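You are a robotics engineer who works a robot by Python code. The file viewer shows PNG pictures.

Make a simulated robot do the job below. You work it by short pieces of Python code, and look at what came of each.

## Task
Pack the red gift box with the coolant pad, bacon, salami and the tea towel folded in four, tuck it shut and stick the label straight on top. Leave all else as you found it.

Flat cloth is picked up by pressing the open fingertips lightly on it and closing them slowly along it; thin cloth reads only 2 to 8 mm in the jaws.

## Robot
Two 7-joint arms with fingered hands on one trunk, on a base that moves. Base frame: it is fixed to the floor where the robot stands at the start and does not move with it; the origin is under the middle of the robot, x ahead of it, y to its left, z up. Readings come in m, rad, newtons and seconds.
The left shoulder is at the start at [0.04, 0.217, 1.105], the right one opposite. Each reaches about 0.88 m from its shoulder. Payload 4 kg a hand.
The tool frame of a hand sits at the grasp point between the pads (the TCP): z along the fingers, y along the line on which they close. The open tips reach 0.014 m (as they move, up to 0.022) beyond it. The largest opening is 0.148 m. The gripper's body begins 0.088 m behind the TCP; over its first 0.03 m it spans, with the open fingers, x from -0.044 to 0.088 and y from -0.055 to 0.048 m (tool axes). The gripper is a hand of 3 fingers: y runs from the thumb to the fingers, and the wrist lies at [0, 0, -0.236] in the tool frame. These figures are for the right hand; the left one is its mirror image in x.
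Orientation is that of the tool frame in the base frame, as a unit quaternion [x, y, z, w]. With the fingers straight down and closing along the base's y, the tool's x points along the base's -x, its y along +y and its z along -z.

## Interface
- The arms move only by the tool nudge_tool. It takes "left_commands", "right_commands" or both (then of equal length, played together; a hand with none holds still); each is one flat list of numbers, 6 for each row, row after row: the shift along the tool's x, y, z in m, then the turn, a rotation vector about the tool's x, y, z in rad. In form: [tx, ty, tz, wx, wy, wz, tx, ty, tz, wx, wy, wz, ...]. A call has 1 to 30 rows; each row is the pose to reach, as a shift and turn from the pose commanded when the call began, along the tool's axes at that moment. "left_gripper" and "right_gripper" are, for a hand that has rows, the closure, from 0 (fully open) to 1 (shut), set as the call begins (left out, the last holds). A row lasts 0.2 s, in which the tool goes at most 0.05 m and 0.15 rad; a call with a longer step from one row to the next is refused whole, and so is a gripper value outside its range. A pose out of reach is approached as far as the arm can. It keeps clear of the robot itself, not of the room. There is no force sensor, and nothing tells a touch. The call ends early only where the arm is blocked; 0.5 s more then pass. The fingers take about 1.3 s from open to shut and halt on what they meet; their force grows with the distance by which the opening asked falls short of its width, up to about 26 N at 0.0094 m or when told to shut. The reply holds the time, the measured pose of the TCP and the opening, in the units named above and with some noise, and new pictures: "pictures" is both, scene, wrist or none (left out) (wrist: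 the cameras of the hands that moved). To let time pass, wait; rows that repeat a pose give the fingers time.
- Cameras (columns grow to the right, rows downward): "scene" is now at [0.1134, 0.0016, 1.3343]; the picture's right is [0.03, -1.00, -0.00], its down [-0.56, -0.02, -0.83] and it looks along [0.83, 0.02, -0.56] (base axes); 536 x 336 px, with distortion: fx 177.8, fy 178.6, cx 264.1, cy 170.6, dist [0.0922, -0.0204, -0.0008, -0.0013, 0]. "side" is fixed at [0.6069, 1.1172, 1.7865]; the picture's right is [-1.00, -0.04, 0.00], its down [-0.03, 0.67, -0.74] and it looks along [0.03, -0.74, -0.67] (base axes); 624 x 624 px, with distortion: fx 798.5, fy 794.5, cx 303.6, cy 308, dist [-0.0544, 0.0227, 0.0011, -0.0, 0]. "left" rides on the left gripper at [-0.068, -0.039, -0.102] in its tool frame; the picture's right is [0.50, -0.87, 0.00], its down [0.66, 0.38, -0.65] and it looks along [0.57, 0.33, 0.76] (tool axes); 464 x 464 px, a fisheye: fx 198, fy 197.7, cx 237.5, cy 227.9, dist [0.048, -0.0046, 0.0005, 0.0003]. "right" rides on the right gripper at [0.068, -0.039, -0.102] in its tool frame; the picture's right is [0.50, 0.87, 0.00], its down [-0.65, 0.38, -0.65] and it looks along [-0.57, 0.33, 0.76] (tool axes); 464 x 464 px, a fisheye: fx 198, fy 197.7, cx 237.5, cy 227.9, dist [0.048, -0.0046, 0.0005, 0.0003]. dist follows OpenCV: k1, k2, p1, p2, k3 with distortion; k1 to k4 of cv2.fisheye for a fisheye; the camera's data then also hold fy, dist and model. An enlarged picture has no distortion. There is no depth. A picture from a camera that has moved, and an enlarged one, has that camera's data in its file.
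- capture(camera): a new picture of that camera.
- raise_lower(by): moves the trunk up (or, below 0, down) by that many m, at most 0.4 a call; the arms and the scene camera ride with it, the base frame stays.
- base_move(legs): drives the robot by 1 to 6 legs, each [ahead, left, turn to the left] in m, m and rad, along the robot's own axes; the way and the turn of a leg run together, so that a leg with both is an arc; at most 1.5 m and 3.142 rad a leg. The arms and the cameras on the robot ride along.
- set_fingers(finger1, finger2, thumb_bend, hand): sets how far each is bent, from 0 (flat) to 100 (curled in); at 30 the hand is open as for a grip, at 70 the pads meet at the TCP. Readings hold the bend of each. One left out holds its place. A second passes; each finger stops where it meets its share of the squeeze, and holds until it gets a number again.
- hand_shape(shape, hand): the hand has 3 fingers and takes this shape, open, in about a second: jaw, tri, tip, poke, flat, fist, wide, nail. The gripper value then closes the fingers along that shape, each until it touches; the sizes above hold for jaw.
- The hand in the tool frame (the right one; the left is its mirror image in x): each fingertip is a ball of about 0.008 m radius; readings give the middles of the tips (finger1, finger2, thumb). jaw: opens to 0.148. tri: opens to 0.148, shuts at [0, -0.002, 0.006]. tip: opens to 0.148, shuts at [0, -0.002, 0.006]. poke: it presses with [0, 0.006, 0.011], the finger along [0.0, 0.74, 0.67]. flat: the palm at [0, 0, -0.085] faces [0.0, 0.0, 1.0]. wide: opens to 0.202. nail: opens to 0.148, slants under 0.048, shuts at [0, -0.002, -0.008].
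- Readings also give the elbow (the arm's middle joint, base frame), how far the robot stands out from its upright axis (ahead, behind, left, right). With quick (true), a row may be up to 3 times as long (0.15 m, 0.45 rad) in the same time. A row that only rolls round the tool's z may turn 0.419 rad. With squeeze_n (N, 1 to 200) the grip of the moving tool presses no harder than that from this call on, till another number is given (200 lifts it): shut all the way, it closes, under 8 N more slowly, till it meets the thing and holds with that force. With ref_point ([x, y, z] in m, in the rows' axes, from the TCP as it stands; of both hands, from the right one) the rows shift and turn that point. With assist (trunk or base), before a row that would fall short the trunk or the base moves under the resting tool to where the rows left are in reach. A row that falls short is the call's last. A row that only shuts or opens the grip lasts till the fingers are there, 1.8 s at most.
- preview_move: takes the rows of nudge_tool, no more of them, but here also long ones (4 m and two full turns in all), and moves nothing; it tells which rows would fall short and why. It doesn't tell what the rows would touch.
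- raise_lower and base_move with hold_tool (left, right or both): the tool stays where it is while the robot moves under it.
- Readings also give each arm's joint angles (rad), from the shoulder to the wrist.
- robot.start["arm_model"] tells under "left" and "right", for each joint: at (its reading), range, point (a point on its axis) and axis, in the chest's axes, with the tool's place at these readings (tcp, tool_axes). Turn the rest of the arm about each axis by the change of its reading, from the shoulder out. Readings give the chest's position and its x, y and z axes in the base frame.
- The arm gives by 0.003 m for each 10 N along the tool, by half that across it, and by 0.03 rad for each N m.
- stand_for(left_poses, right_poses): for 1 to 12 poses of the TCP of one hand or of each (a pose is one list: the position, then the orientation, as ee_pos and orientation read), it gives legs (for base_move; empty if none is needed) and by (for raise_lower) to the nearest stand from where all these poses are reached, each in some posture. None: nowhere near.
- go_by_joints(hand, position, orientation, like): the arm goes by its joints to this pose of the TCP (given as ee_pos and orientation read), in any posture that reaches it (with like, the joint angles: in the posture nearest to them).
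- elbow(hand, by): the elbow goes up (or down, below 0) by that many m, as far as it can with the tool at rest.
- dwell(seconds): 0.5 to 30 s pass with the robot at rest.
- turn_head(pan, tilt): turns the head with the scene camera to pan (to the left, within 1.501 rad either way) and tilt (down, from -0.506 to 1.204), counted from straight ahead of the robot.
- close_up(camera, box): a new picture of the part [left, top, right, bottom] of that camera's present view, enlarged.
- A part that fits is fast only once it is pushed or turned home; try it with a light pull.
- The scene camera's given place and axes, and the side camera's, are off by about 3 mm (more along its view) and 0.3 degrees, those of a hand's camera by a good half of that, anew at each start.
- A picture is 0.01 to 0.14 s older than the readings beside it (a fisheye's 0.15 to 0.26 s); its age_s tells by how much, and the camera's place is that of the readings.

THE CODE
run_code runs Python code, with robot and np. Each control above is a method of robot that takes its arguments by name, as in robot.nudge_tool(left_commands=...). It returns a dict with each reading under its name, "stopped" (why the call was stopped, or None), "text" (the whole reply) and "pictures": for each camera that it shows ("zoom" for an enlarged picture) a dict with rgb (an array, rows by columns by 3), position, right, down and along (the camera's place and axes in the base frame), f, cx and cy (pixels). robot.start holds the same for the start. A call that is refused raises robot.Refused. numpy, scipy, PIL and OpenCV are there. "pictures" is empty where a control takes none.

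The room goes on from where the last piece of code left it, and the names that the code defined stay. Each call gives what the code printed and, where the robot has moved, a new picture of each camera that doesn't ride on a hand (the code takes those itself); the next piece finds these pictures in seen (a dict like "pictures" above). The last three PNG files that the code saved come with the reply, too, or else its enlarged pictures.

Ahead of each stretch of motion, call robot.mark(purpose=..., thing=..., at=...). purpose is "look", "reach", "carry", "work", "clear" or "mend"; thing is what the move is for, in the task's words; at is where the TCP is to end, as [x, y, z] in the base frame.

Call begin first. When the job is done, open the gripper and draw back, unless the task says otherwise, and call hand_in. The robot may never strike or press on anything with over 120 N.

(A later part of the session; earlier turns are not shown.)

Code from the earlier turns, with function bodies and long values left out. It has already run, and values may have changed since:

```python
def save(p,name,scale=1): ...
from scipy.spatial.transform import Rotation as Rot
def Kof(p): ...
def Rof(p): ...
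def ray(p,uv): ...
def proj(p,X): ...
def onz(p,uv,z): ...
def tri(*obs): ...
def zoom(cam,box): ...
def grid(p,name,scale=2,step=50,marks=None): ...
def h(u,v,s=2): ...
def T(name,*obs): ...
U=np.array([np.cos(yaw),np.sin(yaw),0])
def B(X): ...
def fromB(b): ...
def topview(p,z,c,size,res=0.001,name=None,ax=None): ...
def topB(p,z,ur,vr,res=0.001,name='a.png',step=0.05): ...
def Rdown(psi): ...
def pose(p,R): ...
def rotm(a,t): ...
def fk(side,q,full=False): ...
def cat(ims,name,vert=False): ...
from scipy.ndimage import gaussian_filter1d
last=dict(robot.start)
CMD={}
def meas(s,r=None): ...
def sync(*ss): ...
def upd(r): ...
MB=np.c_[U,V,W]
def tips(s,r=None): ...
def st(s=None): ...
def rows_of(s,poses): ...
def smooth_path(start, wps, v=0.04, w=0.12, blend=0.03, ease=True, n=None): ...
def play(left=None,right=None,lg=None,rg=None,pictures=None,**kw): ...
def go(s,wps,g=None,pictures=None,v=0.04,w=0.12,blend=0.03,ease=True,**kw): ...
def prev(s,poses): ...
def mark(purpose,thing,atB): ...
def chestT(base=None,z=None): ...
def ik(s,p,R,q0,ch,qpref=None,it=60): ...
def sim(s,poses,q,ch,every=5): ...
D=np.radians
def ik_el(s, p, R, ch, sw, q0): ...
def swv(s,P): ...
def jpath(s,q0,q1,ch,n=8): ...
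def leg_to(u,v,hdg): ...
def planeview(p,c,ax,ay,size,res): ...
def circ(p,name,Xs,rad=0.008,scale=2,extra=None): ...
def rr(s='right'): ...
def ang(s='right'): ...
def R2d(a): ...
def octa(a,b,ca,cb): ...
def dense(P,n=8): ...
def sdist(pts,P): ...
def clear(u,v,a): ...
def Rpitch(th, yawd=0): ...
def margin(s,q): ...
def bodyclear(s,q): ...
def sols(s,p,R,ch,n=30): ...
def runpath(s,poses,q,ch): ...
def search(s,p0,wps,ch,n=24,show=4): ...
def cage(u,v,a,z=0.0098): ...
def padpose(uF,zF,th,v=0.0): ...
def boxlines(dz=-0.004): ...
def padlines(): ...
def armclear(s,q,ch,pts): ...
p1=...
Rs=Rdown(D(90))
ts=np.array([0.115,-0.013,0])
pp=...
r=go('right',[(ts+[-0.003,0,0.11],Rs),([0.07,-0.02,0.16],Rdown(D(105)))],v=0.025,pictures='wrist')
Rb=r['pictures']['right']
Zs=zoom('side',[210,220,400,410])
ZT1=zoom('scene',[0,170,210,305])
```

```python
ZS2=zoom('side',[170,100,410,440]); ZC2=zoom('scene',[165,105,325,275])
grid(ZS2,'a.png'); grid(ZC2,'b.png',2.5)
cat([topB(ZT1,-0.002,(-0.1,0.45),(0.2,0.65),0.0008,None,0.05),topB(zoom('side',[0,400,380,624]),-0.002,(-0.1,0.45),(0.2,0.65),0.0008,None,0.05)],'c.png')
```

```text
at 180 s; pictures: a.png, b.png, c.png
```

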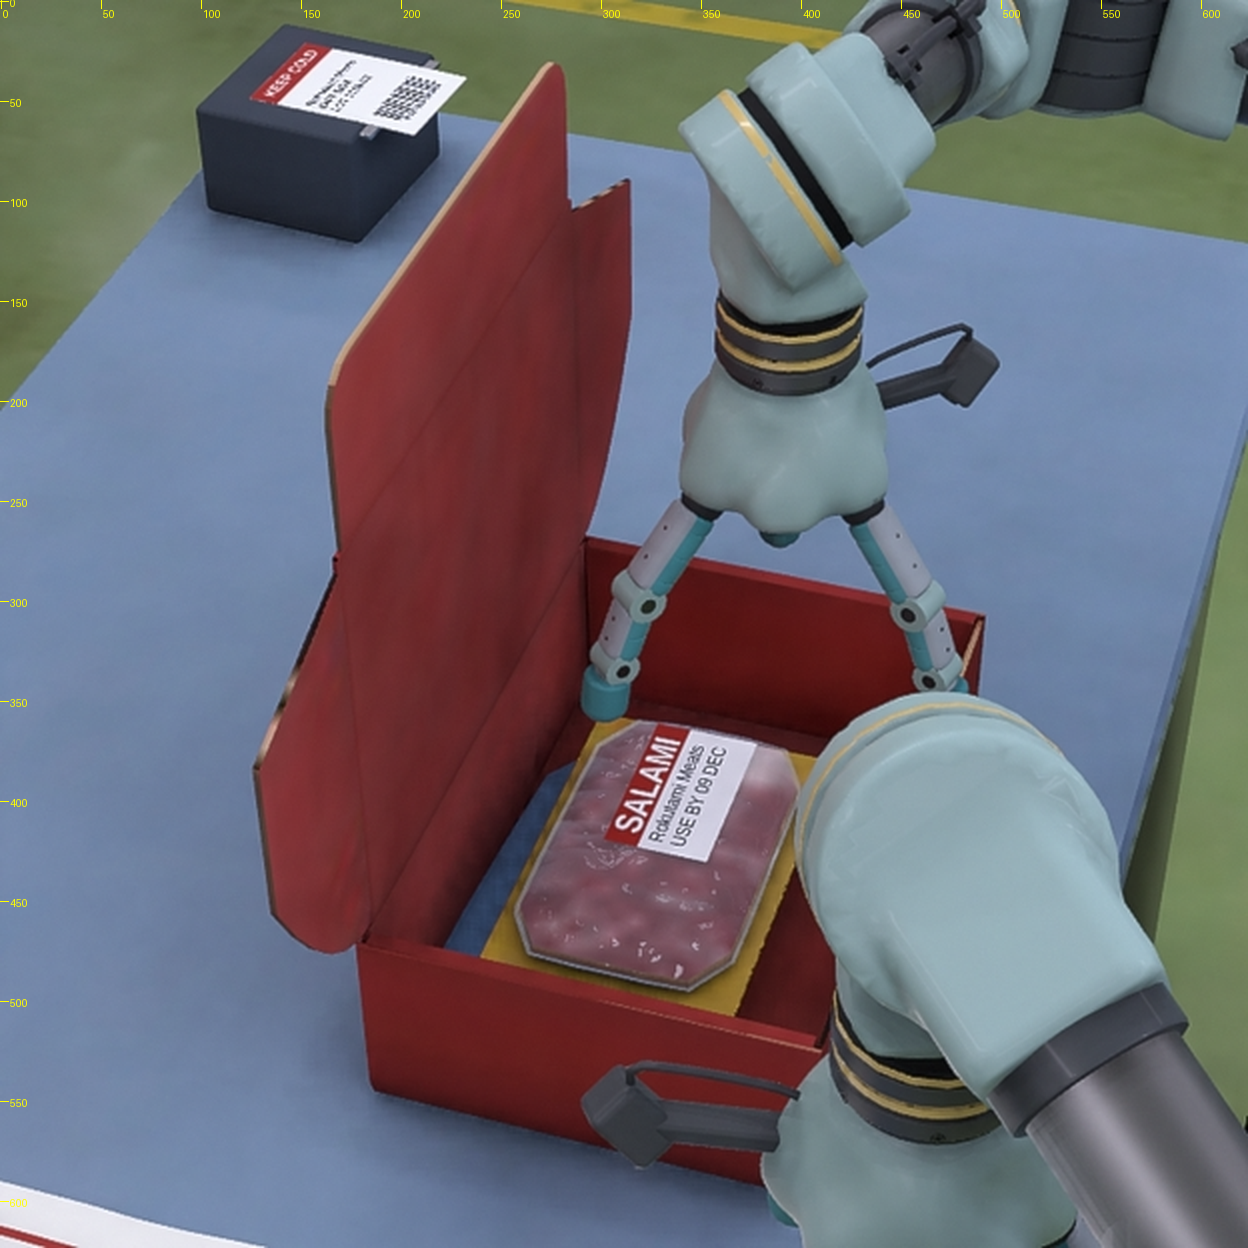

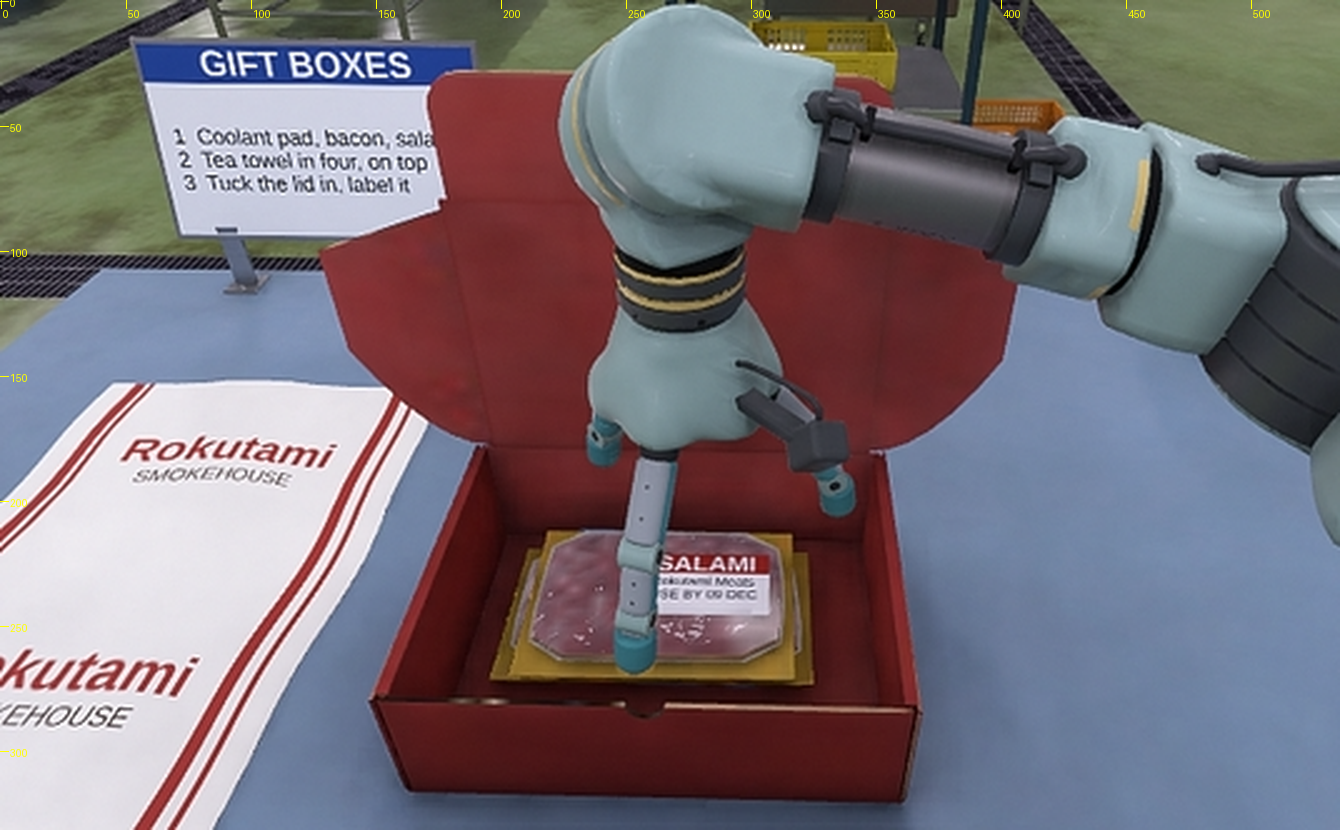

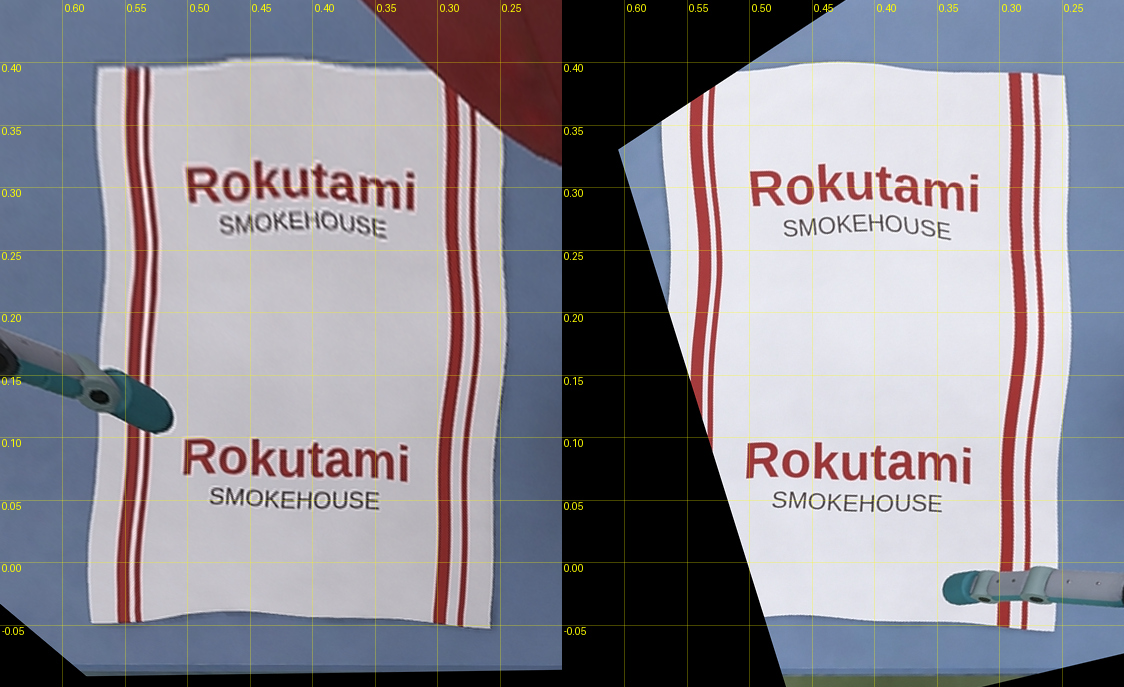

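```python
r=robot.capture(camera='side'); ps=r['pictures']['side']
r=robot.capture(camera='scene'); pc=r['pictures']['scene']
print(r['text'])
from PIL import Image
Image.fromarray(ps['rgb']).resize((1248,1248),Image.LANCZOS).save('side_now.png')
Image.fromarray(pc['rgb']).resize((1072,672),Image.LANCZOS).save('scene_now.png')
```

```text
taken
at 180 s; pictures: side_now.png, scene_now.png
```

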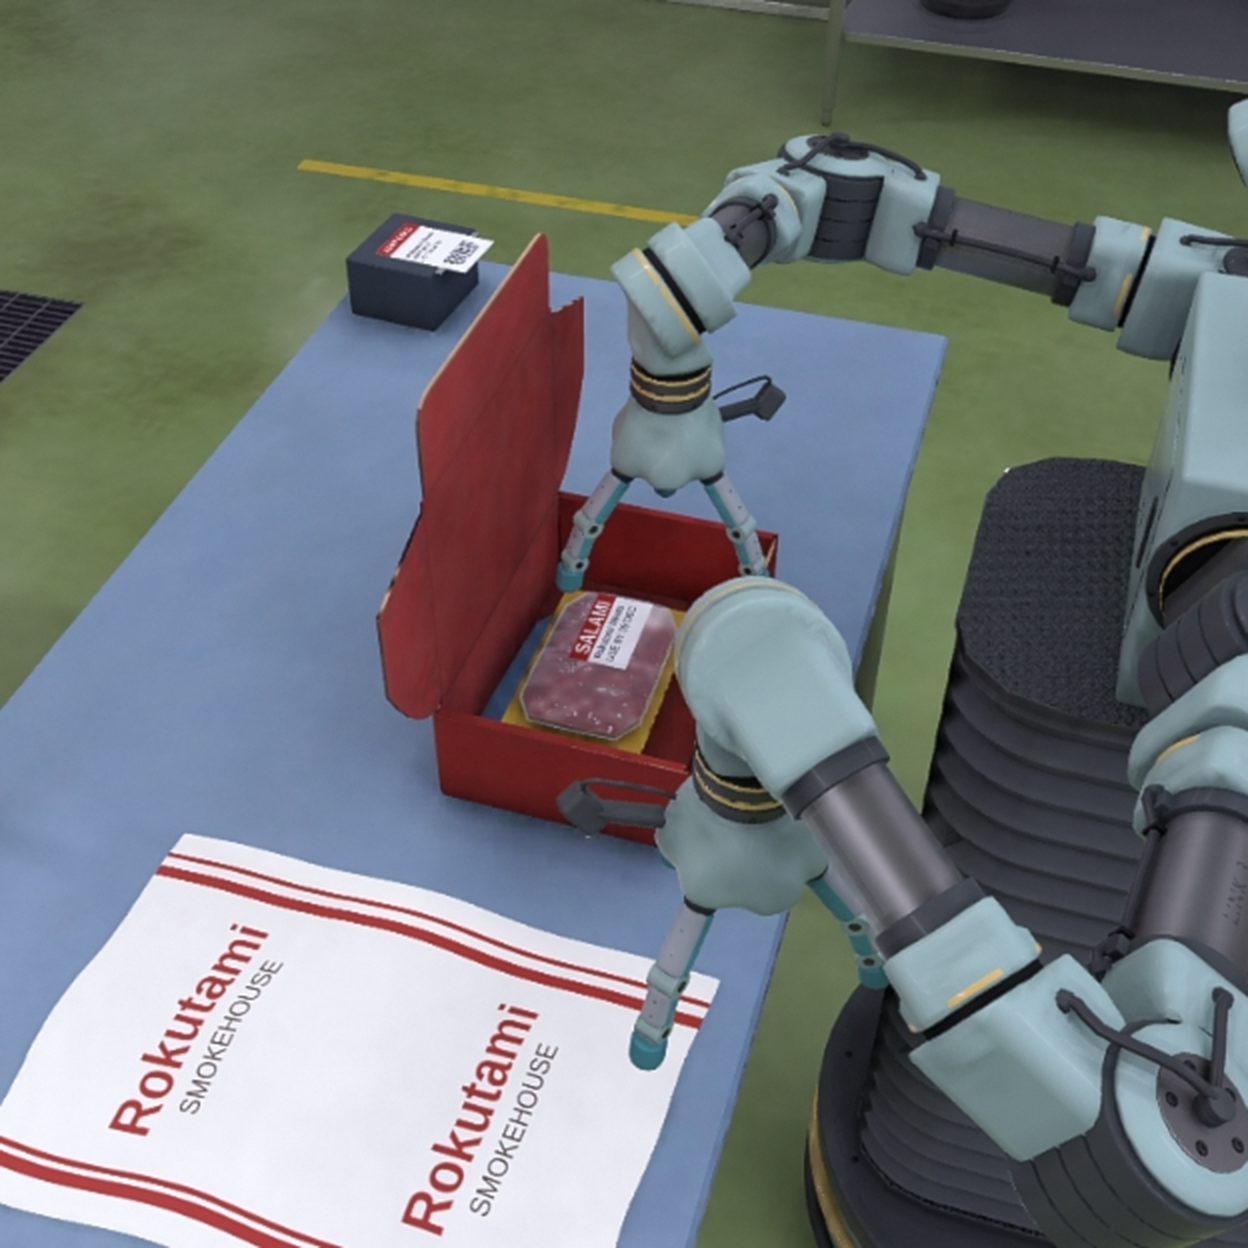

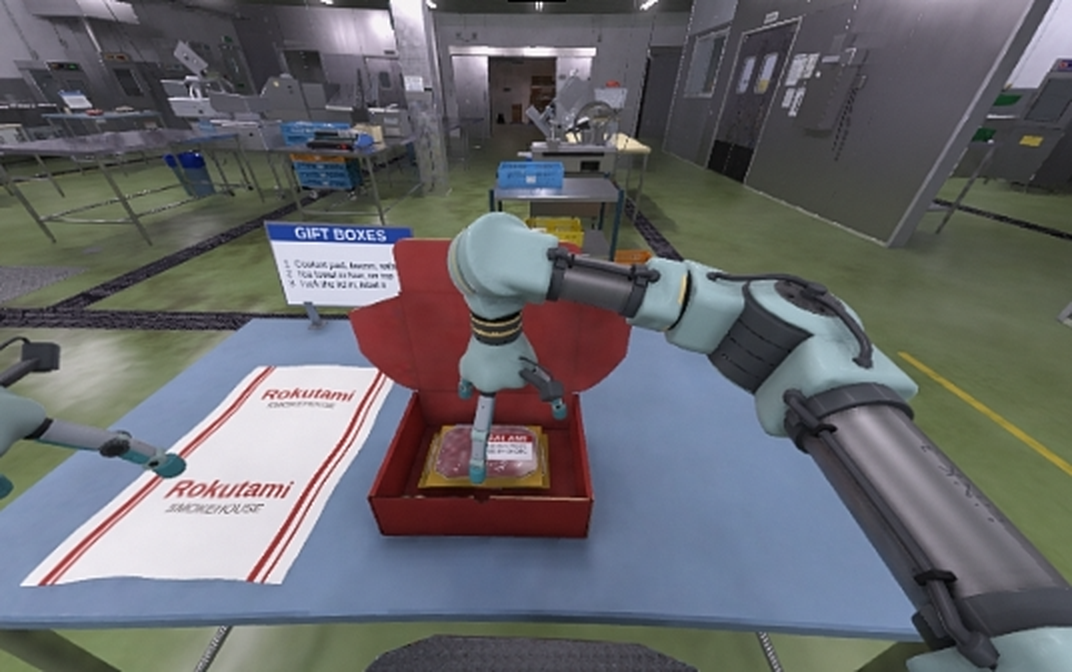

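```python
print(last.keys())
print({k:v for k,v in last.items() if k not in('pictures','text')})
topB(ps,0.0,(-0.12,0.45),(0.1,0.72),0.0008,'a.png',0.05)
topB(pc,0.0,(-0.12,0.45),(0.1,0.72),0.0008,'b.png',0.05)
```

```text
dict_keys(['stopped', 'text', 't', 'left_ee_pos', 'left_orientation', 'left_width', 'left_shape', 'left_bend', 'left_fingertips', 'left_joint angles', 'left_elbow', 'right_ee_pos', 'right_orientation', 'right_width', 'right_shape', 'right_bend', 'right_fingertips', 'right_joint angles', 'right_elbow', 'trunk travel left (down, up)', 'robot x, y, heading', 'stands out', 'chest position', 'chest axes', 'head pan, tilt', 'pictures', 'arm_model', "right joints allow a turn about the tool's z of", "left joints allow a turn about the tool's z of"])
{'stopped': None, 't': 180.5, 'left_ee_pos': [0.5593, 0.5505, 1.005], 'left_orientation': [-0.212, 0.977, -0.002, 0.0], 'left_width': 0.148, 'left_shape': 'jaw', 'left_bend': [30.0, 30.0, 30.0], 'left_fingertips': [[-0.0707, 0.0409, 0.0061], [0.0706, 0.0417, 0.0059], [-0.0003, -0.0822, 0.0063]], 'left_joint angles': [2.028, 1.522, -1.532, 2.124, -2.335, 2.592, -1.265], 'left_elbow': [0.3835, 0.736, 1.1254], 'right_ee_pos': [0.6047, 0.1237, 0.9643], 'right_orientation': [0.0, 1.0, 0.0, 0.0], 'right_width': 0.1475, 'right_shape': 'wide', 'right_bend': [29.0, 29.0, 31.0], 'right_fingertips': [[0.0723, 0.0414, 0.0057], [-0.0723, 0.042, 0.0052], [-0.0005, -0.083, 0.0043]], 'right_joint angles': [1.681, 0.087, -1.405, 1.546, 2.431, -2.169, 0.389], 'right_elbow': [0.4725, -0.1215, 1.1473], 'trunk travel left (down, up)': [-0.273, 0.233], 'robot x, y, heading': [0.1417, 0.1961, -0.277], 'stands out': [0.534, 0.276, 0.649, 0.282], 'chest position': [0.1487, 0.2012, 1.1034], 'chest axes': [[0.9626, -0.2709, -0.0036], [0.2709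, 0.9626, -0.0022], [0.0041, 0.0011, 1.0]], 'head pan, tilt': [0.028, 0.588], 'arm_model': {'left': {'at': [1.86733, 0.8231, -1.43396, 1.93766, -2.08794, 2.29703, -1.24023], 'range': [[-1.15192, 2.96706], [-0.40143, 2.56563], [-2.56563, 2.56563], [0.03491, 2.51327], [-2.86234, 2.86234], [-2.86234, 2.86234], [-3.00197, 3.00197]], 'point': [[0.0362, 0.1471, 0.0009], [0.0362, 0.2173, 0.0008], [0.1073, 0.2976, 0.0228], [0.2931, 0.4649, 0.0844], [0.3519, 0.3989, 0.116], [0.4231, 0.2305, 0.1633], [0.4234, 0.2305, 0.1083]], 'axis': [[0.0, -1.0, 0.0007], [-0.2955, 0.0006, 0.9553], [-0.6496, -0.7333, -0.2004], [0.3883, -0.0934, -0.9168], [-0.377, 0.8917, -0.2505], [0.2781, 0.8194, 0.5013], [-0.0059, 0.0006, 1.0]], 'slides': [False, False, False, False, False, False, False], 'tcp': [0.4245, 0.2304, -0.0723], 'tool_axes': [[-1.0, -0.0001, -0.0059], [-0.0001, 1.0, -0.0006], [0.0059, -0.0006, -1.0]]}, 'right': {'at': [-0.11118, 2.12633, 0.14259, 1.94377, -1.54828, 1.65946, 1.46677], 'range': [[-1.15192, 2.96706], [-0.40143, 2.56563], [-2.56563, 2.56563], [0.03491, 2.51327], [-2.86234, 2.86234], [-2.86234, 2.86234], [-3.00197, 3.00197]], 'point': [[0.0362, -0.1457, 0.001], [0.0362, -0.2158, 0.0011], [0.0424, -0.3089, 0.0586], [0.0869, -0.5238, 0.1932], [0.1801, -0.513, 0.1922], [0.3516, -0.4413, 0.1584], [0.3519, -0.4414, 0.1034]], 'axis': [[0.0, -1.0, 0.0007], [-0.9942, 0.0001, 0.1076], [0.0567, -0.8493, 0.5249], [-0.0509, 0.5226, 0.8511], [0.9079, 0.3793, -0.1786], [0.0928, 0.8609, -0.5002], [0.006, -0.0006, -1.0]], 'slides': [False, False, False, False, False, False, False], 'tcp': [0.353, -0.4415, -0.0773], 'tool_axes': [[-1.0, -0.0002, -0.006], [-0.0002, 1.0, -0.0006], [0.006, -0.0006, -1.0]]}}, "right joints allow a turn about the tool's z of": [3.491, -3.84], "left joints allow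 a turn about the tool's z of": [1.745, -4.363]}
at 180 s; pictures: a.png, b.png
```

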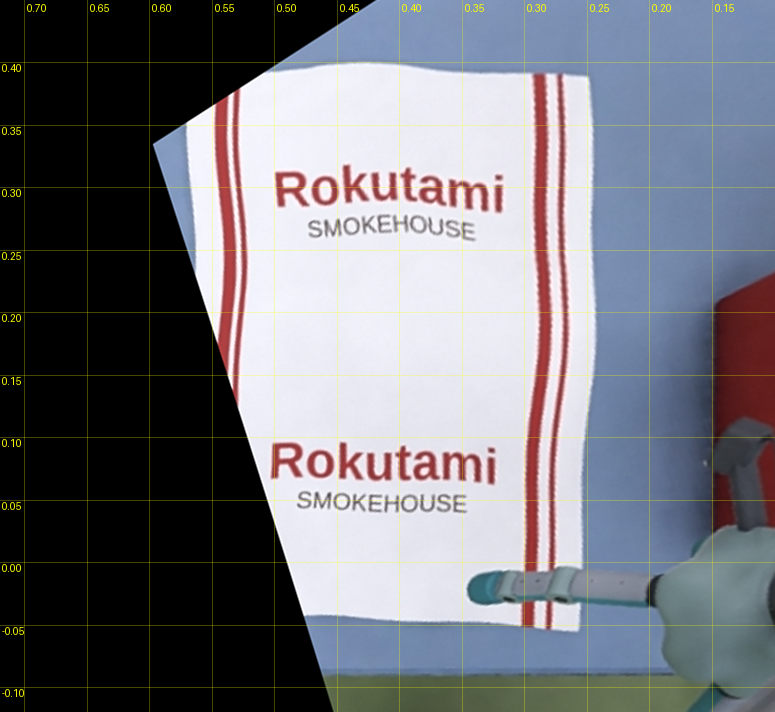

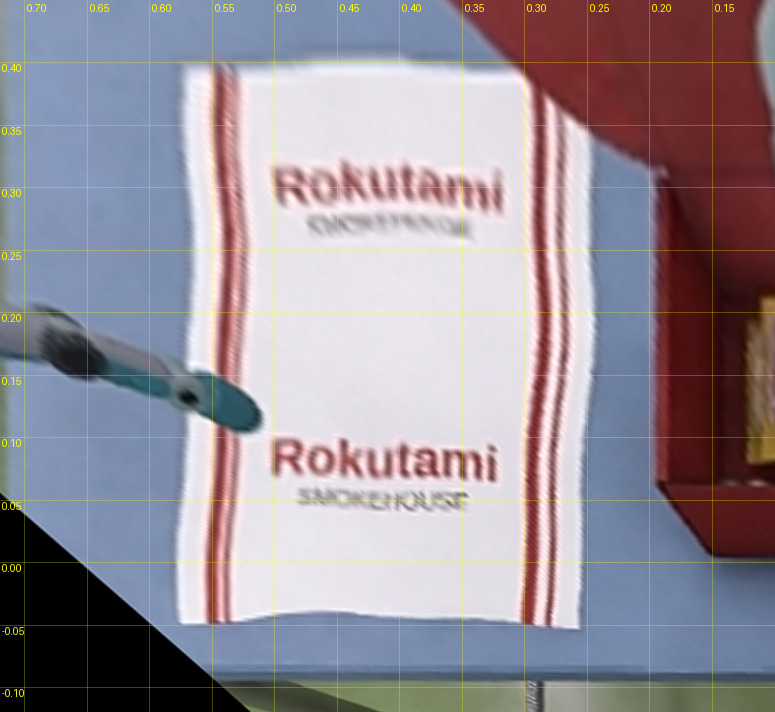

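```python
def Rb(axisB,deg): return rotm(MB@np.array(axisB,float),D(deg))
def form(c,half,a,psi,tilt=None):
    # c centre (B), a: formation angle (deg; 0: left hand at +v), psi: dict side->deg at a=0 ; tilt: world rotation applied on top
    d=np.array([-np.sin(D(a)),np.cos(D(a)),0]); T_=np.eye(3) if tilt is None else tilt
    return {'left':(np.array(c)+half*d,T_@Rdown(D(psi['left']+a))),'right':(np.array(c)-half*d,T_@Rdown(D(psi['right']+a)))}
def fpath(keys,psi,v=0.04,w=0.12,blend=0.04,ease=True):
    # keys: rows [u,v,z,half,a,tiltU,tiltV] ; smooth in parameter space
    K=np.array(keys,float)
    def P(k): return form(k[:3],k[3],k[4],psi,Rb([1,0,0],k[5])@Rb([0,1,0],k[6]))
    d=[]
    for i in range(len(K)-1):
        L={'left':0,'right':0};A=0;pv=P(K[i])
        for t in np.linspace(0,1,9)[1:]:
            c=P(K[i]*(1-t)+K[i+1]*t)
            for s in L: L[s]+=np.linalg.norm(c[s][0]-pv[s][0])
            A+=Rot.from_matrix(pv['left'][1].T@c['left'][1]).magnitude(); pv=c
        d.append(max(L['left'],L['right'],A*v/w,1e-5))
    s=np.r_[0,np.cumsum(d)];N=600;ss=np.linspace(0,s[-1],N)
    KK=np.array([np.interp(ss,s,K[:,j]) for j in range(K.shape[1])]).T
    if len(K)>2 and blend>0:
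        sg=min(blend/2/(s[-1]/N),N/8);k=int(4*sg)+1
        KK=gaussian_filter1d(np.r_[2*KK[0]-KK[k:0:-1],KK,2*KK[-1]-KK[-2:-k-2:-1]],sg,axis=0)[k:-k]
    m=int(np.ceil(s[-1]/v))+(2 if ease else 0); wt=np.ones(m)
    if ease and m>=5: wt[0]=wt[-1]=0.35;wt[1]=wt[-2]=0.75
    f=np.cumsum(wt)/wt.sum()*(N-1); out={'left':[],'right':[]}
    for x in f:
        i=min(int(x),N-2);a=x-i;c=P(KK[i]*(1-a)+KK[i+1]*a)
        for s_ in out: out[s_].append((fromB(c[s_][0]),c[s_][1]))
    return out
lidL=np.array([[0.206,0.136+w,0.092+s] for s,w in [(0,0),(0.017,0.04),(0.048,0.065),(0.085,0.085),(0.12,0.085),(0.163,0.085),(0.195,0),(0.28,0),(0.28,-0.07),(0.28,-0.136)]])
def armpts(s,q,ch):
    t,Rc,P,A=fk(s,q,True); cp,cR=ch
    L=np.concatenate([np.linspace(P[3],P[4],3),np.linspace(P[4],P[5],8),np.linspace(P[5],P[6],2),np.linspace(P[6],t,8)])
    return np.array([B(cp+cR@x) for x in L])
def both(pp,q,ch,obs=None,verbose=False):
    res={}
    for s in pp: res[s]=runpath(s,pp[s],q[s],ch)
    dm=min(np.linalg.norm(armpts('left',a,ch)[:,None]-armpts('right',b,ch)[None],axis=2).min() for a,b in zip(res['left'][4],res['right'][4]))
    for s in pp:
        m,j,E,bc,qs=res[s]; oc=min(armclear(s,x,ch,obs) for x in qs) if obs is not None else -1
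        print('  ',s,'margin %.2f jump %.2f err %.3f body %.3f obs %.3f'%(m,j,E,bc,oc),qs[0].round(2),qs[-1].round(2))
        if verbose:
            for x in qs[::3]: print('      ',x.round(2))
    print('   arm-arm %.3f'%dm)
    return {s:res[s][4][-1] for s in pp}
psi1={'left':270,'right':270}
k1=[[0.178,0.407,0.008,0.121,0,0,0],[0.178,0.407,0.06,0.121,0,0,0],[0.15,0.42,0.26,0.12,0,0,0],[0.115,0.33,0.25,0.12,-90,0,0],[0.115,0.585,0.025,0.12,-90,-20,0]]
pp=fpath(k1,psi1)
for base,z in [((-0.37,0.41,0),1.103),((-0.37,0.41,0),1.2),((-0.39,0.38,0),1.2)]:
    ch=chestT(base,z); print(base,z)
    for sw in (10,30):
        q={}
        q['right']=ik_el('right',*pp['right'][0],ch,sw,np.array([1.68,0.3,-1.41,1.4,2.43,-2.0,-2.0]))[0]
        q['left']=ik_el('left',*pp['left'][0],ch,sw,np.array([1.5,0.7,-1.3,1.4,2.2,-2.1,0]))[0]
        both(pp,q,ch,lidL)
```

```text
(-0.37, 0.41, 0) 1.103
   left margin 0.00 jump 0.33 err 0.020 body 0.101 obs 0.137 [ 1.6   0.41 -1.78  1.46  2.13 -1.66 -0.04] [ 0.98  0.16 -0.15  1.16  1.94 -2.86 -1.56]
   right margin 0.00 jump 0.22 err 0.052 body 0.080 obs 0.060 [ 1.34  0.43 -1.33  1.46  2.06 -2.09 -3.  ] [ 1.61 -0.4  -1.82  1.14  2.44 -2.08 -0.82]
   arm-arm 0.081
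   left margin 0.00 jump 0.34 err 0.018 body 0.191 obs 0.136 [ 1.81  0.34 -2.14  1.46  2.25 -1.34 -0.21] [ 1.44  0.56 -1.51  1.16  2.24 -1.59 -2.11]
   right margin 0.00 jump 0.22 err 0.052 body 0.080 obs 0.060 [ 1.34  0.43 -1.33  1.46  2.06 -2.09 -3.  ] [ 1.61 -0.4  -1.82  1.14  2.44 -2.08 -0.82]
   arm-arm 0.127
(-0.37, 0.41, 0) 1.2
   left margin 0.11 jump 0.24 err 0.000 body 0.154 obs 0.126 [ 1.43  0.38 -1.81  1.37  1.94 -1.5  -0.12] [ 1.14  0.48 -1.18  1.04  1.96 -1.64 -2.19]
   right margin 0.00 jump 0.21 err 0.056 body 0.061 obs 0.071 [ 0.82  0.16 -0.6   1.37  1.67 -2.62 -3.  ] [ 1.25 -0.4  -1.74  1.02  2.11 -2.2  -0.81]
   arm-arm 0.125
   left margin 0.11 jump 0.24 err 0.000 body 0.178 obs 0.126 [ 1.62  0.3  -2.16  1.37  2.09 -1.2  -0.25] [ 1.3   0.51 -1.55  1.04  2.14 -1.41 -2.29]
   right margin 0.00 jump 0.21 err 0.056 body 0.062 obs 0.070 [ 0.83  0.18 -0.63  1.37  1.68 -2.59 -3.  ] [ 1.26 -0.4  -1.74  1.02  2.11 -2.2  -0.82]
   arm-arm 0.141
(-0.39, 0.38, 0) 1.2
   left margin 0.08 jump 0.29 err 0.002 body 0.159 obs 0.126 [ 1.43  0.41 -1.8   1.28  1.96 -1.51 -0.24] [ 1.19  0.46 -1.21  0.85  2.02 -1.64 -2.35]
   right margin 0.00 jump 0.24 err 0.130 body 0.053 obs 0.071 [ 0.89  0.09 -0.64  1.22  1.55 -2.48 -3.  ] [ 1.19 -0.4  -1.63  0.78  2.   -2.27 -0.93]
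   arm-arm 0.115
   left margin 0.08 jump 0.29 err 0.002 body 0.173 obs 0.126 [ 1.61  0.34 -2.16  1.28  2.13 -1.22 -0.37] [ 1.32  0.48 -1.57  0.85  2.24 -1.45 -2.44]
   right margin 0.00 jump 0.24 err 0.130 body 0.053 obs 0.071 [ 0.89  0.1  -0.65  1.22  1.55 -2.47 -3.  ] [ 1.19 -0.4  -1.63  0.78  2.   -2.27 -0.93]
   arm-arm 0.124
at 180 s; pictures: none, as the robot has not moved
```

```python
psi1={'left':240,'right':240}
kL=[[0.178,0.407,0.008,0.121,0,0,0],[0.178,0.407,0.06,0.121,0,0,0],[0.15,0.41,0.26,0.12,0,0,0],[0.115,0.33,0.25,0.12,-90,0,0],[0.115,0.575,0.025,0.12,-90,-10,0]]
kR=[[0.178,0.407,0.008,0.121,0,0,0],[0.178,0.407,0.06,0.121,0,0,0],[0.15,0.45,0.26,0.12,0,0,0],[0.115,0.59,0.25,0.12,-90,0,0],[0.115,0.345,0.025,0.12,-90,0,0]]
for nm,k1 in (('L',kL),('R',kR)):
  pp=fpath(k1,psi1)
  for base,z in [((-0.38,0.48,0),1.2),((-0.38,0.54,0),1.2),((-0.38,0.54,0),1.15),((-0.38,0.60,-15),1.2)]:
    ch=chestT(base,z); print(nm,base,z)
    for sw in (20,):
        q={}
        q['right']=ik_el('right',*pp['right'][0],ch,sw,np.array([1.68,0.3,-1.41,1.4,2.43,-2.0,-2.0]))[0]
        q['left']=ik_el('left',*pp['left'][0],ch,sw,np.array([1.5,0.7,-1.3,1.4,2.2,-2.1,0]))[0]
        both(pp,q,ch,lidL)
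```

```text
L (-0.38, 0.48, 0) 1.2
   left margin 0.00 jump 0.42 err 0.083 body 0.111 obs 0.180 [ 1.52  0.17 -1.99  1.2   2.07 -1.37 -0.68] [ 1.12  0.21 -1.02  0.95  1.7  -1.88 -2.48]
   right margin 0.00 jump 0.13 err 0.000 body 0.090 obs 0.065 [ 1.53  0.5  -1.98  1.36  2.01 -1.35 -2.95] [ 1.83 -0.4  -2.39  1.54  2.28 -1.02 -0.73]
   arm-arm 0.118
L (-0.38, 0.54, 0) 1.2
   left margin 0.00 jump 0.30 err 0.133 body 0.092 obs 0.223 [ 1.5   0.01 -1.99  1.06  2.12 -1.39 -0.67] [ 1.11  0.06 -0.92  0.85  1.58 -1.91 -2.45]
   right margin 0.00 jump 0.14 err 0.000 body 0.090 obs 0.068 [ 1.39  0.64 -1.72  1.36  1.93 -1.53 -3.  ] [ 1.69 -0.12 -2.2   1.73  2.01 -1.28 -0.49]
   arm-arm 0.129
L (-0.38, 0.54, 0) 1.15
   left margin 0.00 jump 0.29 err 0.155 body 0.083 obs 0.236 [ 1.59  0.04 -1.95  1.13  2.18 -1.47 -0.61] [ 1.06 -0.03 -0.55  0.93  1.47 -2.28 -2.31]
   right margin 0.00 jump 0.13 err 0.000 body 0.090 obs 0.067 [ 1.58  0.65 -1.91  1.42  2.07 -1.49 -3.  ] [ 1.96 -0.22 -2.33  1.78  2.21 -1.03 -0.67]
   arm-arm 0.114
L (-0.38, 0.6, -15) 1.2
   left margin 0.01 jump 0.42 err 0.048 body 0.117 obs 0.154 [ 1.52  0.23 -1.99  1.25  2.05 -1.36 -0.44] [ 1.04  0.34 -0.95  1.16  1.67 -1.93 -2.15]
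   right margin 0.00 jump 0.20 err 0.073 body 0.073 obs 0.071 [ 1.07  0.21 -0.86  0.93  1.54 -2.09 -3.  ] [ 1.36 -0.08 -1.8   1.67  1.94 -1.9  -0.48]
   arm-arm 0.164
R (-0.38, 0.48, 0) 1.2
   left margin 0.00 jump 0.20 err 0.073 body 0.080 obs 0.189 [ 1.52  0.17 -1.99  1.2   2.07 -1.37 -0.68] [ 1.32 -0.4  -1.35  0.11  1.67 -1.61 -2.57]
   right margin 0.00 jump 0.24 err 0.002 body 0.090 obs 0.065 [ 1.53  0.5  -1.98  1.36  2.01 -1.35 -2.95] [ 1.89  0.28 -2.57  2.12  1.55 -0.75 -0.63]
   arm-arm 0.139
R (-0.38, 0.54, 0) 1.2
   left margin 0.00 jump 0.34 err 0.158 body 0.081 obs 0.246 [ 1.5   0.01 -1.99  1.06  2.12 -1.39 -0.67] [ 1.32 -0.4  -1.32  0.06  1.59 -1.57 -2.53]
   right margin 0.00 jump 0.16 err 0.000 body 0.090 obs 0.068 [ 1.39  0.64 -1.72  1.36  1.93 -1.53 -3.  ] [ 1.84  0.54 -2.5   2.15  1.55 -0.93 -0.77]
   arm-arm 0.123
R (-0.38, 0.54, 0) 1.15
   left margin 0.00 jump 0.30 err 0.153 body 0.101 obs 0.246 [ 1.59  0.04 -1.95  1.13  2.18 -1.47 -0.61] [ 1.4  -0.4  -1.21  0.07  1.57 -1.68 -2.48]
   right margin 0.00 jump 0.19 err 0.000 body 0.090 obs 0.068 [ 1.58  0.65 -1.91  1.42  2.07 -1.49 -3.  ] [ 2.02  0.51 -2.57  2.21  1.69 -0.86 -0.84]
   arm-arm 0.123
R (-0.38, 0.6, -15) 1.2
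   left margin 0.00 jump 0.29 err 0.057 body 0.085 obs 0.173 [ 1.52  0.23 -1.99  1.25  2.05 -1.36 -0.44] [ 1.34 -0.4  -1.31  0.05  1.63 -1.56 -2.46]
   right margin 0.00 jump 0.20 err 0.073 body 0.084 obs 0.071 [ 1.07  0.21 -0.86  0.93  1.54 -2.09 -3.  ] [ 1.3   0.63 -1.66  1.94  1.79 -1.7  -1.03]
   arm-arm 0.156
at 180 s; pictures: none, as the robot has not moved
```

```python
psi1={'left':240,'right':120}
k1=[[0.178,0.407,0.008,0.121,0,0,0],[0.178,0.407,0.06,0.121,0,0,0],[0.20,0.44,0.2,0.12,0,0,-20],[0.25,0.44,0.25,0.12,0,0,-30],[0.0,0.44,0.03,0.12,0,0,-20]]
p1=fpath(k1,psi1)
print(p1['left'][-1][1][:,2]@U)
psi2={'left':210,'right':180}
k2=[[0.11,0.44,0.008,0.085,-90,0,0],[0.11,0.44,0.2,0.085,-90,0,0],[0.07,0.44,0.27,0.085,0,0,0]]
p2=fpath(k2,psi2)
k3=[[0.07,0,0.27,0.085,0,0,0],[0.18,0,0.235,0.085,0,0,-35],[0.04,0,0.085,0.085,0,0,-5]]
p3=fpath(k3,psi2)
lidall=np.array([[0.206,v,z] for v in np.linspace(-0.136,0.136,7) for z in np.linspace(0.1,0.371,6)]+list(lidL)+list(lidL*[1,-1,1]))
for base,z in [((-0.40,0.42,0),1.103),((-0.40,0.42,0),1.17),((-0.42,0.40,0),1.15)]:
    ch=chestT(base,z); print(base,z)
    for nm,ql in (('q6<0',[1.5,0.7,-1.3,1.4,2.2,-2.1,0]),('q6>0',[1.9,0.8,-1.4,1.5,-2.1,2.3,-2.5])):
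        print(nm)
        q={}
        q['right']=ik_el('right',*p1['right'][0],ch,20,np.array([1.68,0.3,-1.41,1.4,2.43,-2.0,0]))[0]
        q['left']=ik_el('left',*p1['left'][0],ch,20,np.array(ql))[0]
        q=both(p1,q,ch,lidall)
        pm={s:smooth_path(p1[s][-1],[(B(p2[s][0][0])+[0,0,0.08],p2[s][0][1]),(B(p2[s][0][0]),p2[s][0][1])]) for s in p1}
        n=max(len(x) for x in pm.values())
        pm={s:smooth_path(p1[s][-1],[(B(p2[s][0][0])+[0,0,0.08],p2[s][0][1]),(B(p2[s][0][0]),p2[s][0][1])],n=n) for s in p1}
        q=both(pm,q,ch,lidall)
        q=both(p2,q,ch,lidall)
        q=both(p3,q,chestT((base[0],0,0),z),lidall)
```

```text
0.3420201433256686
(-0.4, 0.42, 0) 1.103
q6<0
   left margin 0.10 jump 0.13 err 0.000 body 0.057 obs 0.308 [ 1.68  0.31 -1.95  1.28  2.23 -1.52 -0.73] [ 1.85  0.56 -2.13  2.41  1.5  -1.47  0.28]
   right margin 0.15 jump 0.13 err 0.000 body 0.057 obs 0.064 [ 1.69  0.37 -1.95  1.31  2.22 -1.52 -0.77] [ 1.87  0.41 -2.13  2.37  1.52 -1.43  0.37]
   arm-arm 0.240
   left margin 0.12 jump 0.19 err 0.000 body 0.062 obs 0.219 [ 1.85  0.56 -2.12  2.39  1.5  -1.45  0.22] [ 1.56  0.09 -1.74  1.    2.18 -1.72 -2.75]
   right margin 0.16 jump 0.06 err 0.000 body 0.060 obs 0.210 [ 1.88  0.4  -2.13  2.35  1.54 -1.42  0.37] [ 1.83  0.11 -2.05  1.78  2.11 -1.29  0.35]
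   arm-arm 0.125
   left margin 0.05 jump 0.12 err 0.000 body 0.163 obs 0.219 [ 1.56  0.09 -1.74  1.    2.18 -1.72 -2.75] [ 2.36  0.35 -2.14  1.61  2.81 -1.65 -1.16]
   right margin 0.13 jump 0.11 err 0.000 body 0.140 obs 0.192 [ 1.83  0.11 -2.05  1.78  2.11 -1.29  0.35] [ 1.97  0.35 -1.51  1.56  2.73 -2.21 -1.1 ]
   arm-arm 0.130
   left margin 0.10 jump 0.18 err 0.000 body 0.147 obs 0.043 [ 2.35  0.31 -2.12  1.6   2.77 -1.6  -1.14] [ 2.12  0.32 -2.25  2.    2.13 -1.11 -0.88]
   right margin 0.17 jump 0.16 err 0.000 body 0.147 obs 0.043 [ 1.96  0.4  -1.49  1.6   2.69 -2.21 -1.12] [ 1.56  0.49 -1.49  2.    2.17 -2.01 -0.97]
   arm-arm 0.170
q6>0
   left margin 0.00 jump 1.01 err 0.557 body 0.058 obs 0.293 [ 1.8   0.22 -2.2   1.21 -1.38  1.37 -3.  ] [ 2.23  0.18 -2.57  2.41 -2.48  0.8  -3.  ]
   right margin 0.15 jump 0.13 err 0.000 body 0.057 obs 0.064 [ 1.69  0.37 -1.95  1.31  2.22 -1.52 -0.77] [ 1.87  0.41 -2.13  2.37  1.52 -1.43  0.37]
   arm-arm 0.133
   left margin 0.00 jump 0.16 err 0.216 body 0.062 obs 0.144 [ 2.25  0.15 -2.57  2.4  -2.47  0.74 -3.  ] [ 1.89 -0.2  -2.57  0.87 -2.86 -1.35 -3.  ]
   right margin 0.16 jump 0.06 err 0.000 body 0.060 obs 0.210 [ 1.88  0.4  -2.13  2.35  1.54 -1.42  0.37] [ 1.83  0.11 -2.05  1.78  2.11 -1.29  0.35]
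   arm-arm 0.010
   left margin 0.00 jump 0.12 err 0.206 body 0.175 obs 0.144 [ 1.89 -0.2  -2.57  0.87 -2.86 -1.35 -3.  ] [ 2.66  0.03 -2.57  1.62 -2.86 -1.31 -1.8 ]
   right margin 0.13 jump 0.11 err 0.000 body 0.140 obs 0.192 [ 1.83  0.11 -2.05  1.78  2.11 -1.29  0.35] [ 1.97  0.35 -1.51  1.56  2.73 -2.21 -1.1 ]
   arm-arm 0.070
   left margin 0.00 jump 0.20 err 0.247 body 0.061 obs 0.168 [ 2.67 -0.02 -2.57  1.61 -2.86 -1.25 -1.81] [ 2.54 -0.23 -2.57  2.07 -2.86 -0.42 -2.29]
   right margin 0.17 jump 0.16 err 0.000 body 0.147 obs 0.043 [ 1.96  0.4  -1.49  1.6   2.69 -2.21 -1.12] [ 1.56  0.49 -1.49  2.    2.17 -2.01 -0.97]
   arm-arm 0.088
(-0.4, 0.42, 0) 1.17
q6<0
   left margin 0.17 jump 0.12 err 0.000 body 0.036 obs 0.308 [ 1.56  0.29 -1.97  1.22  2.12 -1.42 -0.78] [ 1.67  0.54 -2.18  2.34  1.29 -1.47  0.33]
   right margin 0.21 jump 0.12 err 0.000 body 0.036 obs 0.065 [ 1.57  0.35 -1.97  1.25  2.11 -1.41 -0.81] [ 1.69  0.39 -2.19  2.3   1.33 -1.46  0.42]
   arm-arm 0.240
   left margin 0.14 jump 0.19 err 0.000 body 0.041 obs 0.219 [ 1.68  0.54 -2.18  2.33  1.3  -1.45  0.27] [ 1.5   0.05 -1.87  0.93  2.14 -1.53 -2.86]
   right margin 0.22 jump 0.06 err 0.000 body 0.039 obs 0.204 [ 1.69  0.39 -2.18  2.29  1.35 -1.45  0.42] [ 1.66  0.1  -2.05  1.73  1.95 -1.28  0.39]
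   arm-arm 0.125
   left margin 0.14 jump 0.12 err 0.000 body 0.143 obs 0.219 [ 1.5   0.05 -1.87  0.93  2.14 -1.53 -2.86] [ 2.31  0.34 -2.23  1.72  2.65 -1.41 -1.2 ]
   right margin 0.31 jump 0.11 err 0.000 body 0.136 obs 0.192 [ 1.66  0.1  -2.05  1.73  1.95 -1.28  0.39] [ 1.85  0.38 -1.54  1.67  2.55 -2.07 -1.13]
   arm-arm 0.133
   left margin 0.16 jump 0.20 err 0.000 body 0.142 obs 0.043 [ 2.3   0.3  -2.22  1.71  2.62 -1.37 -1.18] [ 2.05  0.22 -2.4   1.99  1.93 -0.89 -0.85]
   right margin 0.36 jump 0.16 err 0.000 body 0.136 obs 0.043 [ 1.84  0.43 -1.52  1.71  2.51 -2.07 -1.14] [ 1.44  0.49 -1.56  1.99  1.97 -1.9  -1.03]
   arm-arm 0.170
q6>0
   left margin 0.00 jump 1.10 err 0.568 body 0.037 obs 0.243 [ 1.66  0.18 -2.18  1.1  -1.39  1.34 -3.  ] [ 1.99  0.2  -2.57  2.35 -2.69  0.98 -3.  ]
   right margin 0.21 jump 0.12 err 0.000 body 0.036 obs 0.065 [ 1.57  0.35 -1.97  1.25  2.11 -1.41 -0.81] [ 1.69  0.39 -2.19  2.3   1.33 -1.46  0.42]
   arm-arm 0.100
   left margin 0.00 jump 0.15 err 0.235 body 0.042 obs 0.128 [ 2.01  0.18 -2.57  2.34 -2.67  0.92 -3.  ] [ 1.74 -0.22 -2.57  0.75 -2.86 -1.34 -3.  ]
   right margin 0.22 jump 0.06 err 0.000 body 0.039 obs 0.204 [ 1.69  0.39 -2.18  2.29  1.35 -1.45  0.42] [ 1.66  0.1  -2.05  1.73  1.95 -1.28  0.39]
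   arm-arm 0.005
   left margin 0.00 jump 0.11 err 0.234 body 0.131 obs 0.128 [ 1.74 -0.22 -2.57  0.75 -2.86 -1.34 -3.  ] [ 2.62 -0.03 -2.57  1.76 -2.86 -1.06 -1.94]
   right margin 0.31 jump 0.11 err 0.000 body 0.136 obs 0.192 [ 1.66  0.1  -2.05  1.73  1.95 -1.28  0.39] [ 1.85  0.38 -1.54  1.67  2.55 -2.07 -1.13]
   arm-arm 0.032
   left margin 0.00 jump 0.20 err 0.252 body 0.052 obs 0.168 [ 2.62 -0.08 -2.57  1.75 -2.86 -1.01 -1.95] [ 2.39 -0.27 -2.57  2.09 -2.86 -0.23 -2.42]
   right margin 0.36 jump 0.16 err 0.000 body 0.136 obs 0.043 [ 1.84  0.43 -1.52  1.71  2.51 -2.07 -1.14] [ 1.44  0.49 -1.56  1.99  1.97 -1.9  -1.03]
   arm-arm 0.089
(-0.42, 0.4, 0) 1.15
q6<0
   left margin 0.20 jump 0.13 err 0.000 body 0.060 obs 0.308 [ 1.59  0.3  -1.96  1.14  2.18 -1.46 -0.87] [ 1.72  0.62 -2.16  2.32  1.35 -1.42  0.18]
   right margin 0.28 jump 0.13 err 0.000 body 0.060 obs 0.066 [ 1.59  0.27 -1.96  1.12  2.18 -1.47 -0.85] [ 1.76  0.34 -2.18  2.23  1.41 -1.39  0.35]
   arm-arm 0.240
   left margin 0.07 jump 0.19 err 0.000 body 0.065 obs 0.219 [ 1.73  0.62 -2.16  2.3   1.36 -1.4   0.12] [ 1.51  0.06 -1.82  0.85  2.17 -1.6  -2.93]
   right margin 0.29 jump 0.06 err 0.000 body 0.063 obs 0.218 [ 1.77  0.33 -2.17  2.22  1.43 -1.38  0.35] [ 1.71  0.04 -2.06  1.62  2.06 -1.27  0.29]
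   arm-arm 0.123
   left margin 0.07 jump 0.12 err 0.000 body 0.147 obs 0.219 [ 1.51  0.06 -1.82  0.85  2.17 -1.6  -2.93] [ 2.29  0.38 -2.2   1.63  2.7  -1.54 -1.23]
   right margin 0.27 jump 0.11 err 0.000 body 0.156 obs 0.192 [ 1.71  0.04 -2.06  1.62  2.06 -1.27  0.29] [ 1.88  0.3  -1.53  1.52  2.59 -2.12 -1.17]
   arm-arm 0.121
   left margin 0.19 jump 0.18 err 0.000 body 0.163 obs 0.043 [ 2.28  0.29 -2.17  1.6   2.67 -1.49 -1.19] [ 2.04  0.27 -2.33  1.92  2.04 -1.   -0.92]
   right margin 0.31 jump 0.16 err 0.000 body 0.156 obs 0.043 [ 1.87  0.4  -1.52  1.6   2.55 -2.12 -1.19] [ 1.47  0.48 -1.53  1.92  2.03 -1.93 -1.08]
   arm-arm 0.170
q6>0
   left margin 0.00 jump 1.49 err 0.338 body 0.066 obs 0.152 [ 2.07 -0.07 -2.57  1.36 -2.86 -0.87 -1.67] [ 2.09  0.24 -2.57  2.33 -2.6   0.83 -3.  ]
   right margin 0.28 jump 0.13 err 0.000 body 0.060 obs 0.066 [ 1.59  0.27 -1.96  1.12  2.18 -1.47 -0.85] [ 1.76  0.34 -2.18  2.23  1.41 -1.39  0.35]
   arm-arm 0.082
   left margin 0.00 jump 0.16 err 0.249 body 0.071 obs 0.134 [ 2.11  0.21 -2.57  2.32 -2.59  0.77 -3.  ] [ 1.72 -0.19 -2.57  0.63 -2.86 -1.45 -3.  ]
   right margin 0.29 jump 0.06 err 0.000 body 0.063 obs 0.218 [ 1.77  0.33 -2.17  2.22  1.43 -1.38  0.35] [ 1.71  0.04 -2.06  1.62  2.06 -1.27  0.29]
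   arm-arm 0.009
   left margin 0.00 jump 0.11 err 0.219 body 0.163 obs 0.136 [ 1.72 -0.19 -2.57  0.63 -2.86 -1.45 -3.  ] [ 2.6   0.04 -2.57  1.66 -2.86 -1.19 -1.9 ]
   right margin 0.27 jump 0.11 err 0.000 body 0.156 obs 0.192 [ 1.71  0.04 -2.06  1.62  2.06 -1.27  0.29] [ 1.88  0.3  -1.53  1.52  2.59 -2.12 -1.17]
   arm-arm 0.037
   left margin 0.00 jump 0.20 err 0.265 body 0.069 obs 0.176 [ 2.59 -0.05 -2.57  1.62 -2.86 -1.14 -1.88] [ 2.42 -0.25 -2.57  2.02 -2.86 -0.35 -2.35]
   right margin 0.31 jump 0.16 err 0.000 body 0.156 obs 0.043 [ 1.87  0.4  -1.52  1.6   2.55 -2.12 -1.19] [ 1.47  0.48 -1.53  1.92  2.03 -1.93 -1.08]
   arm-arm 0.086
at 180 s; pictures: none, as the robot has not moved
```

```python
ch=chestT((-0.41,0.42,0),1.163)
q0=np.array(last['left_joint angles'])
for tgt,psi in (((0.12,0.60,0.14),180),((0.15,0.55,0.12),180)):
    q1,e,P,sw=ik_el('left',fromB(tgt),Rdown(D(psi)),ch,20,np.array([1.5,0.7,-1.3,1.4,2.2,-2.1,-1.0]))
    print(tgt,q1.round(2),e,sw)
    jpath('left',q0,q1,ch,11)
psi1={'left':180,'right':60}
k1=[[0.170,0.4075,0.008,0.1155,0,0,0],[0.170,0.412,0.05,0.1155,0,0,0],[0.19,0.445,0.16,0.115,0,0,-10],[0.24,0.445,0.255,0.115,0,0,-25],[0.0,0.445,0.03,0.115,0,0,-20]]
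p1=fpath(k1,psi1)
q={}
q['right']=ik_el('right',*p1['right'][0],ch,20,np.array([1.68,0.3,-1.41,1.4,2.43,-2.0,0]))[0]
q['left']=ik_el('left',*p1['left'][0],ch,20,q1)[0]
q=both(p1,q,ch,lidall)
print(leg_to(-0.41,0.42,0))
```

```text
(0.12, 0.6, 0.14) [ 1.85  0.55 -1.98  1.6   2.27 -1.57 -1.72] 5.731052551318604e-14 19.999999999760846
[-0.114  0.868  0.264] z [ 0.01 -0.   -1.  ] elb [-0.33  1.    0.38]
[-0.08   0.794  0.268] z [ 0.01 -0.24 -0.97] elb [-0.3   0.99  0.39]
[-0.054  0.7    0.294] z [-0.02 -0.56 -0.83] elb [-0.27  0.98  0.41]
[-0.025  0.612  0.351] z [-0.03 -0.83 -0.56] elb [-0.24  0.97  0.42]
[0.027 0.554 0.42 ] z [ 0.07 -0.97 -0.22] elb [-0.2   0.96  0.42]
[0.109 0.532 0.464] z [ 0.31 -0.95  0.02] elb [-0.18  0.94  0.43]
[0.2   0.539 0.452] z [ 0.6  -0.8   0.03] elb [-0.15  0.92  0.44]
[0.263 0.558 0.38 ] z [ 0.78 -0.59 -0.21] elb [-0.12  0.89  0.44]
[0.268 0.578 0.277] z [ 0.73 -0.37 -0.58] elb [-0.1   0.86  0.44]
[0.211 0.592 0.186] z [ 0.43 -0.17 -0.89] elb [-0.08  0.84  0.44]
[0.12 0.6  0.14] z [ 0. -0. -1.] elb [-0.06  0.81  0.44]
(0.15, 0.55, 0.12) [ 1.77  0.4  -1.95  1.41  2.27 -1.57 -1.73] 1.035918995391323e-15 19.999999999999343
[-0.114  0.868  0.264] z [ 0.01 -0.   -1.  ] elb [-0.33  1.    0.38]
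[-0.074  0.793  0.269] z [ 0.   -0.24 -0.97] elb [-0.29  0.99  0.4 ]
[-0.043  0.697  0.296] z [-0.03 -0.56 -0.83] elb [-0.26  0.98  0.41]
[-0.007  0.607  0.352] z [-0.03 -0.83 -0.55] elb [-0.22  0.96  0.42]
[0.052 0.545 0.418] z [ 0.08 -0.97 -0.22] elb [-0.18  0.94  0.43]
[0.139 0.519 0.459] z [ 0.32 -0.95  0.01] elb [-0.15  0.92  0.43]
[0.234 0.521 0.443] z [ 0.61 -0.79  0.02] elb [-0.12  0.89  0.43]
[0.297 0.535 0.367] z [ 0.79 -0.57 -0.22] elb [-0.09  0.86  0.43]
[0.301 0.548 0.261] z [ 0.73 -0.35 -0.59] elb [-0.07  0.83  0.43]
[0.243 0.553 0.168] z [ 0.43 -0.16 -0.89] elb [-0.05  0.79  0.43]
[0.15 0.55 0.12] z [ 0. -0. -1.] elb [-0.03  0.75  0.42]
   left margin 0.19 jump 0.14 err 0.000 body 0.047 obs 0.306 [ 1.58  0.28 -1.97  1.21  2.13 -1.43 -1.83] [ 1.69  0.54 -2.17  2.32  1.32 -1.45 -0.76]
   right margin 0.25 jump 0.14 err 0.000 body 0.047 obs 0.075 [ 1.58  0.33 -1.97  1.24  2.12 -1.43  0.24] [ 1.72  0.36 -2.19  2.26  1.36 -1.42  1.44]
   arm-arm 0.230
[-0.018929714890422562, 0.4911308027084046, 0.018267496489036916]
at 180 s; pictures: none, as the robot has not moved
```

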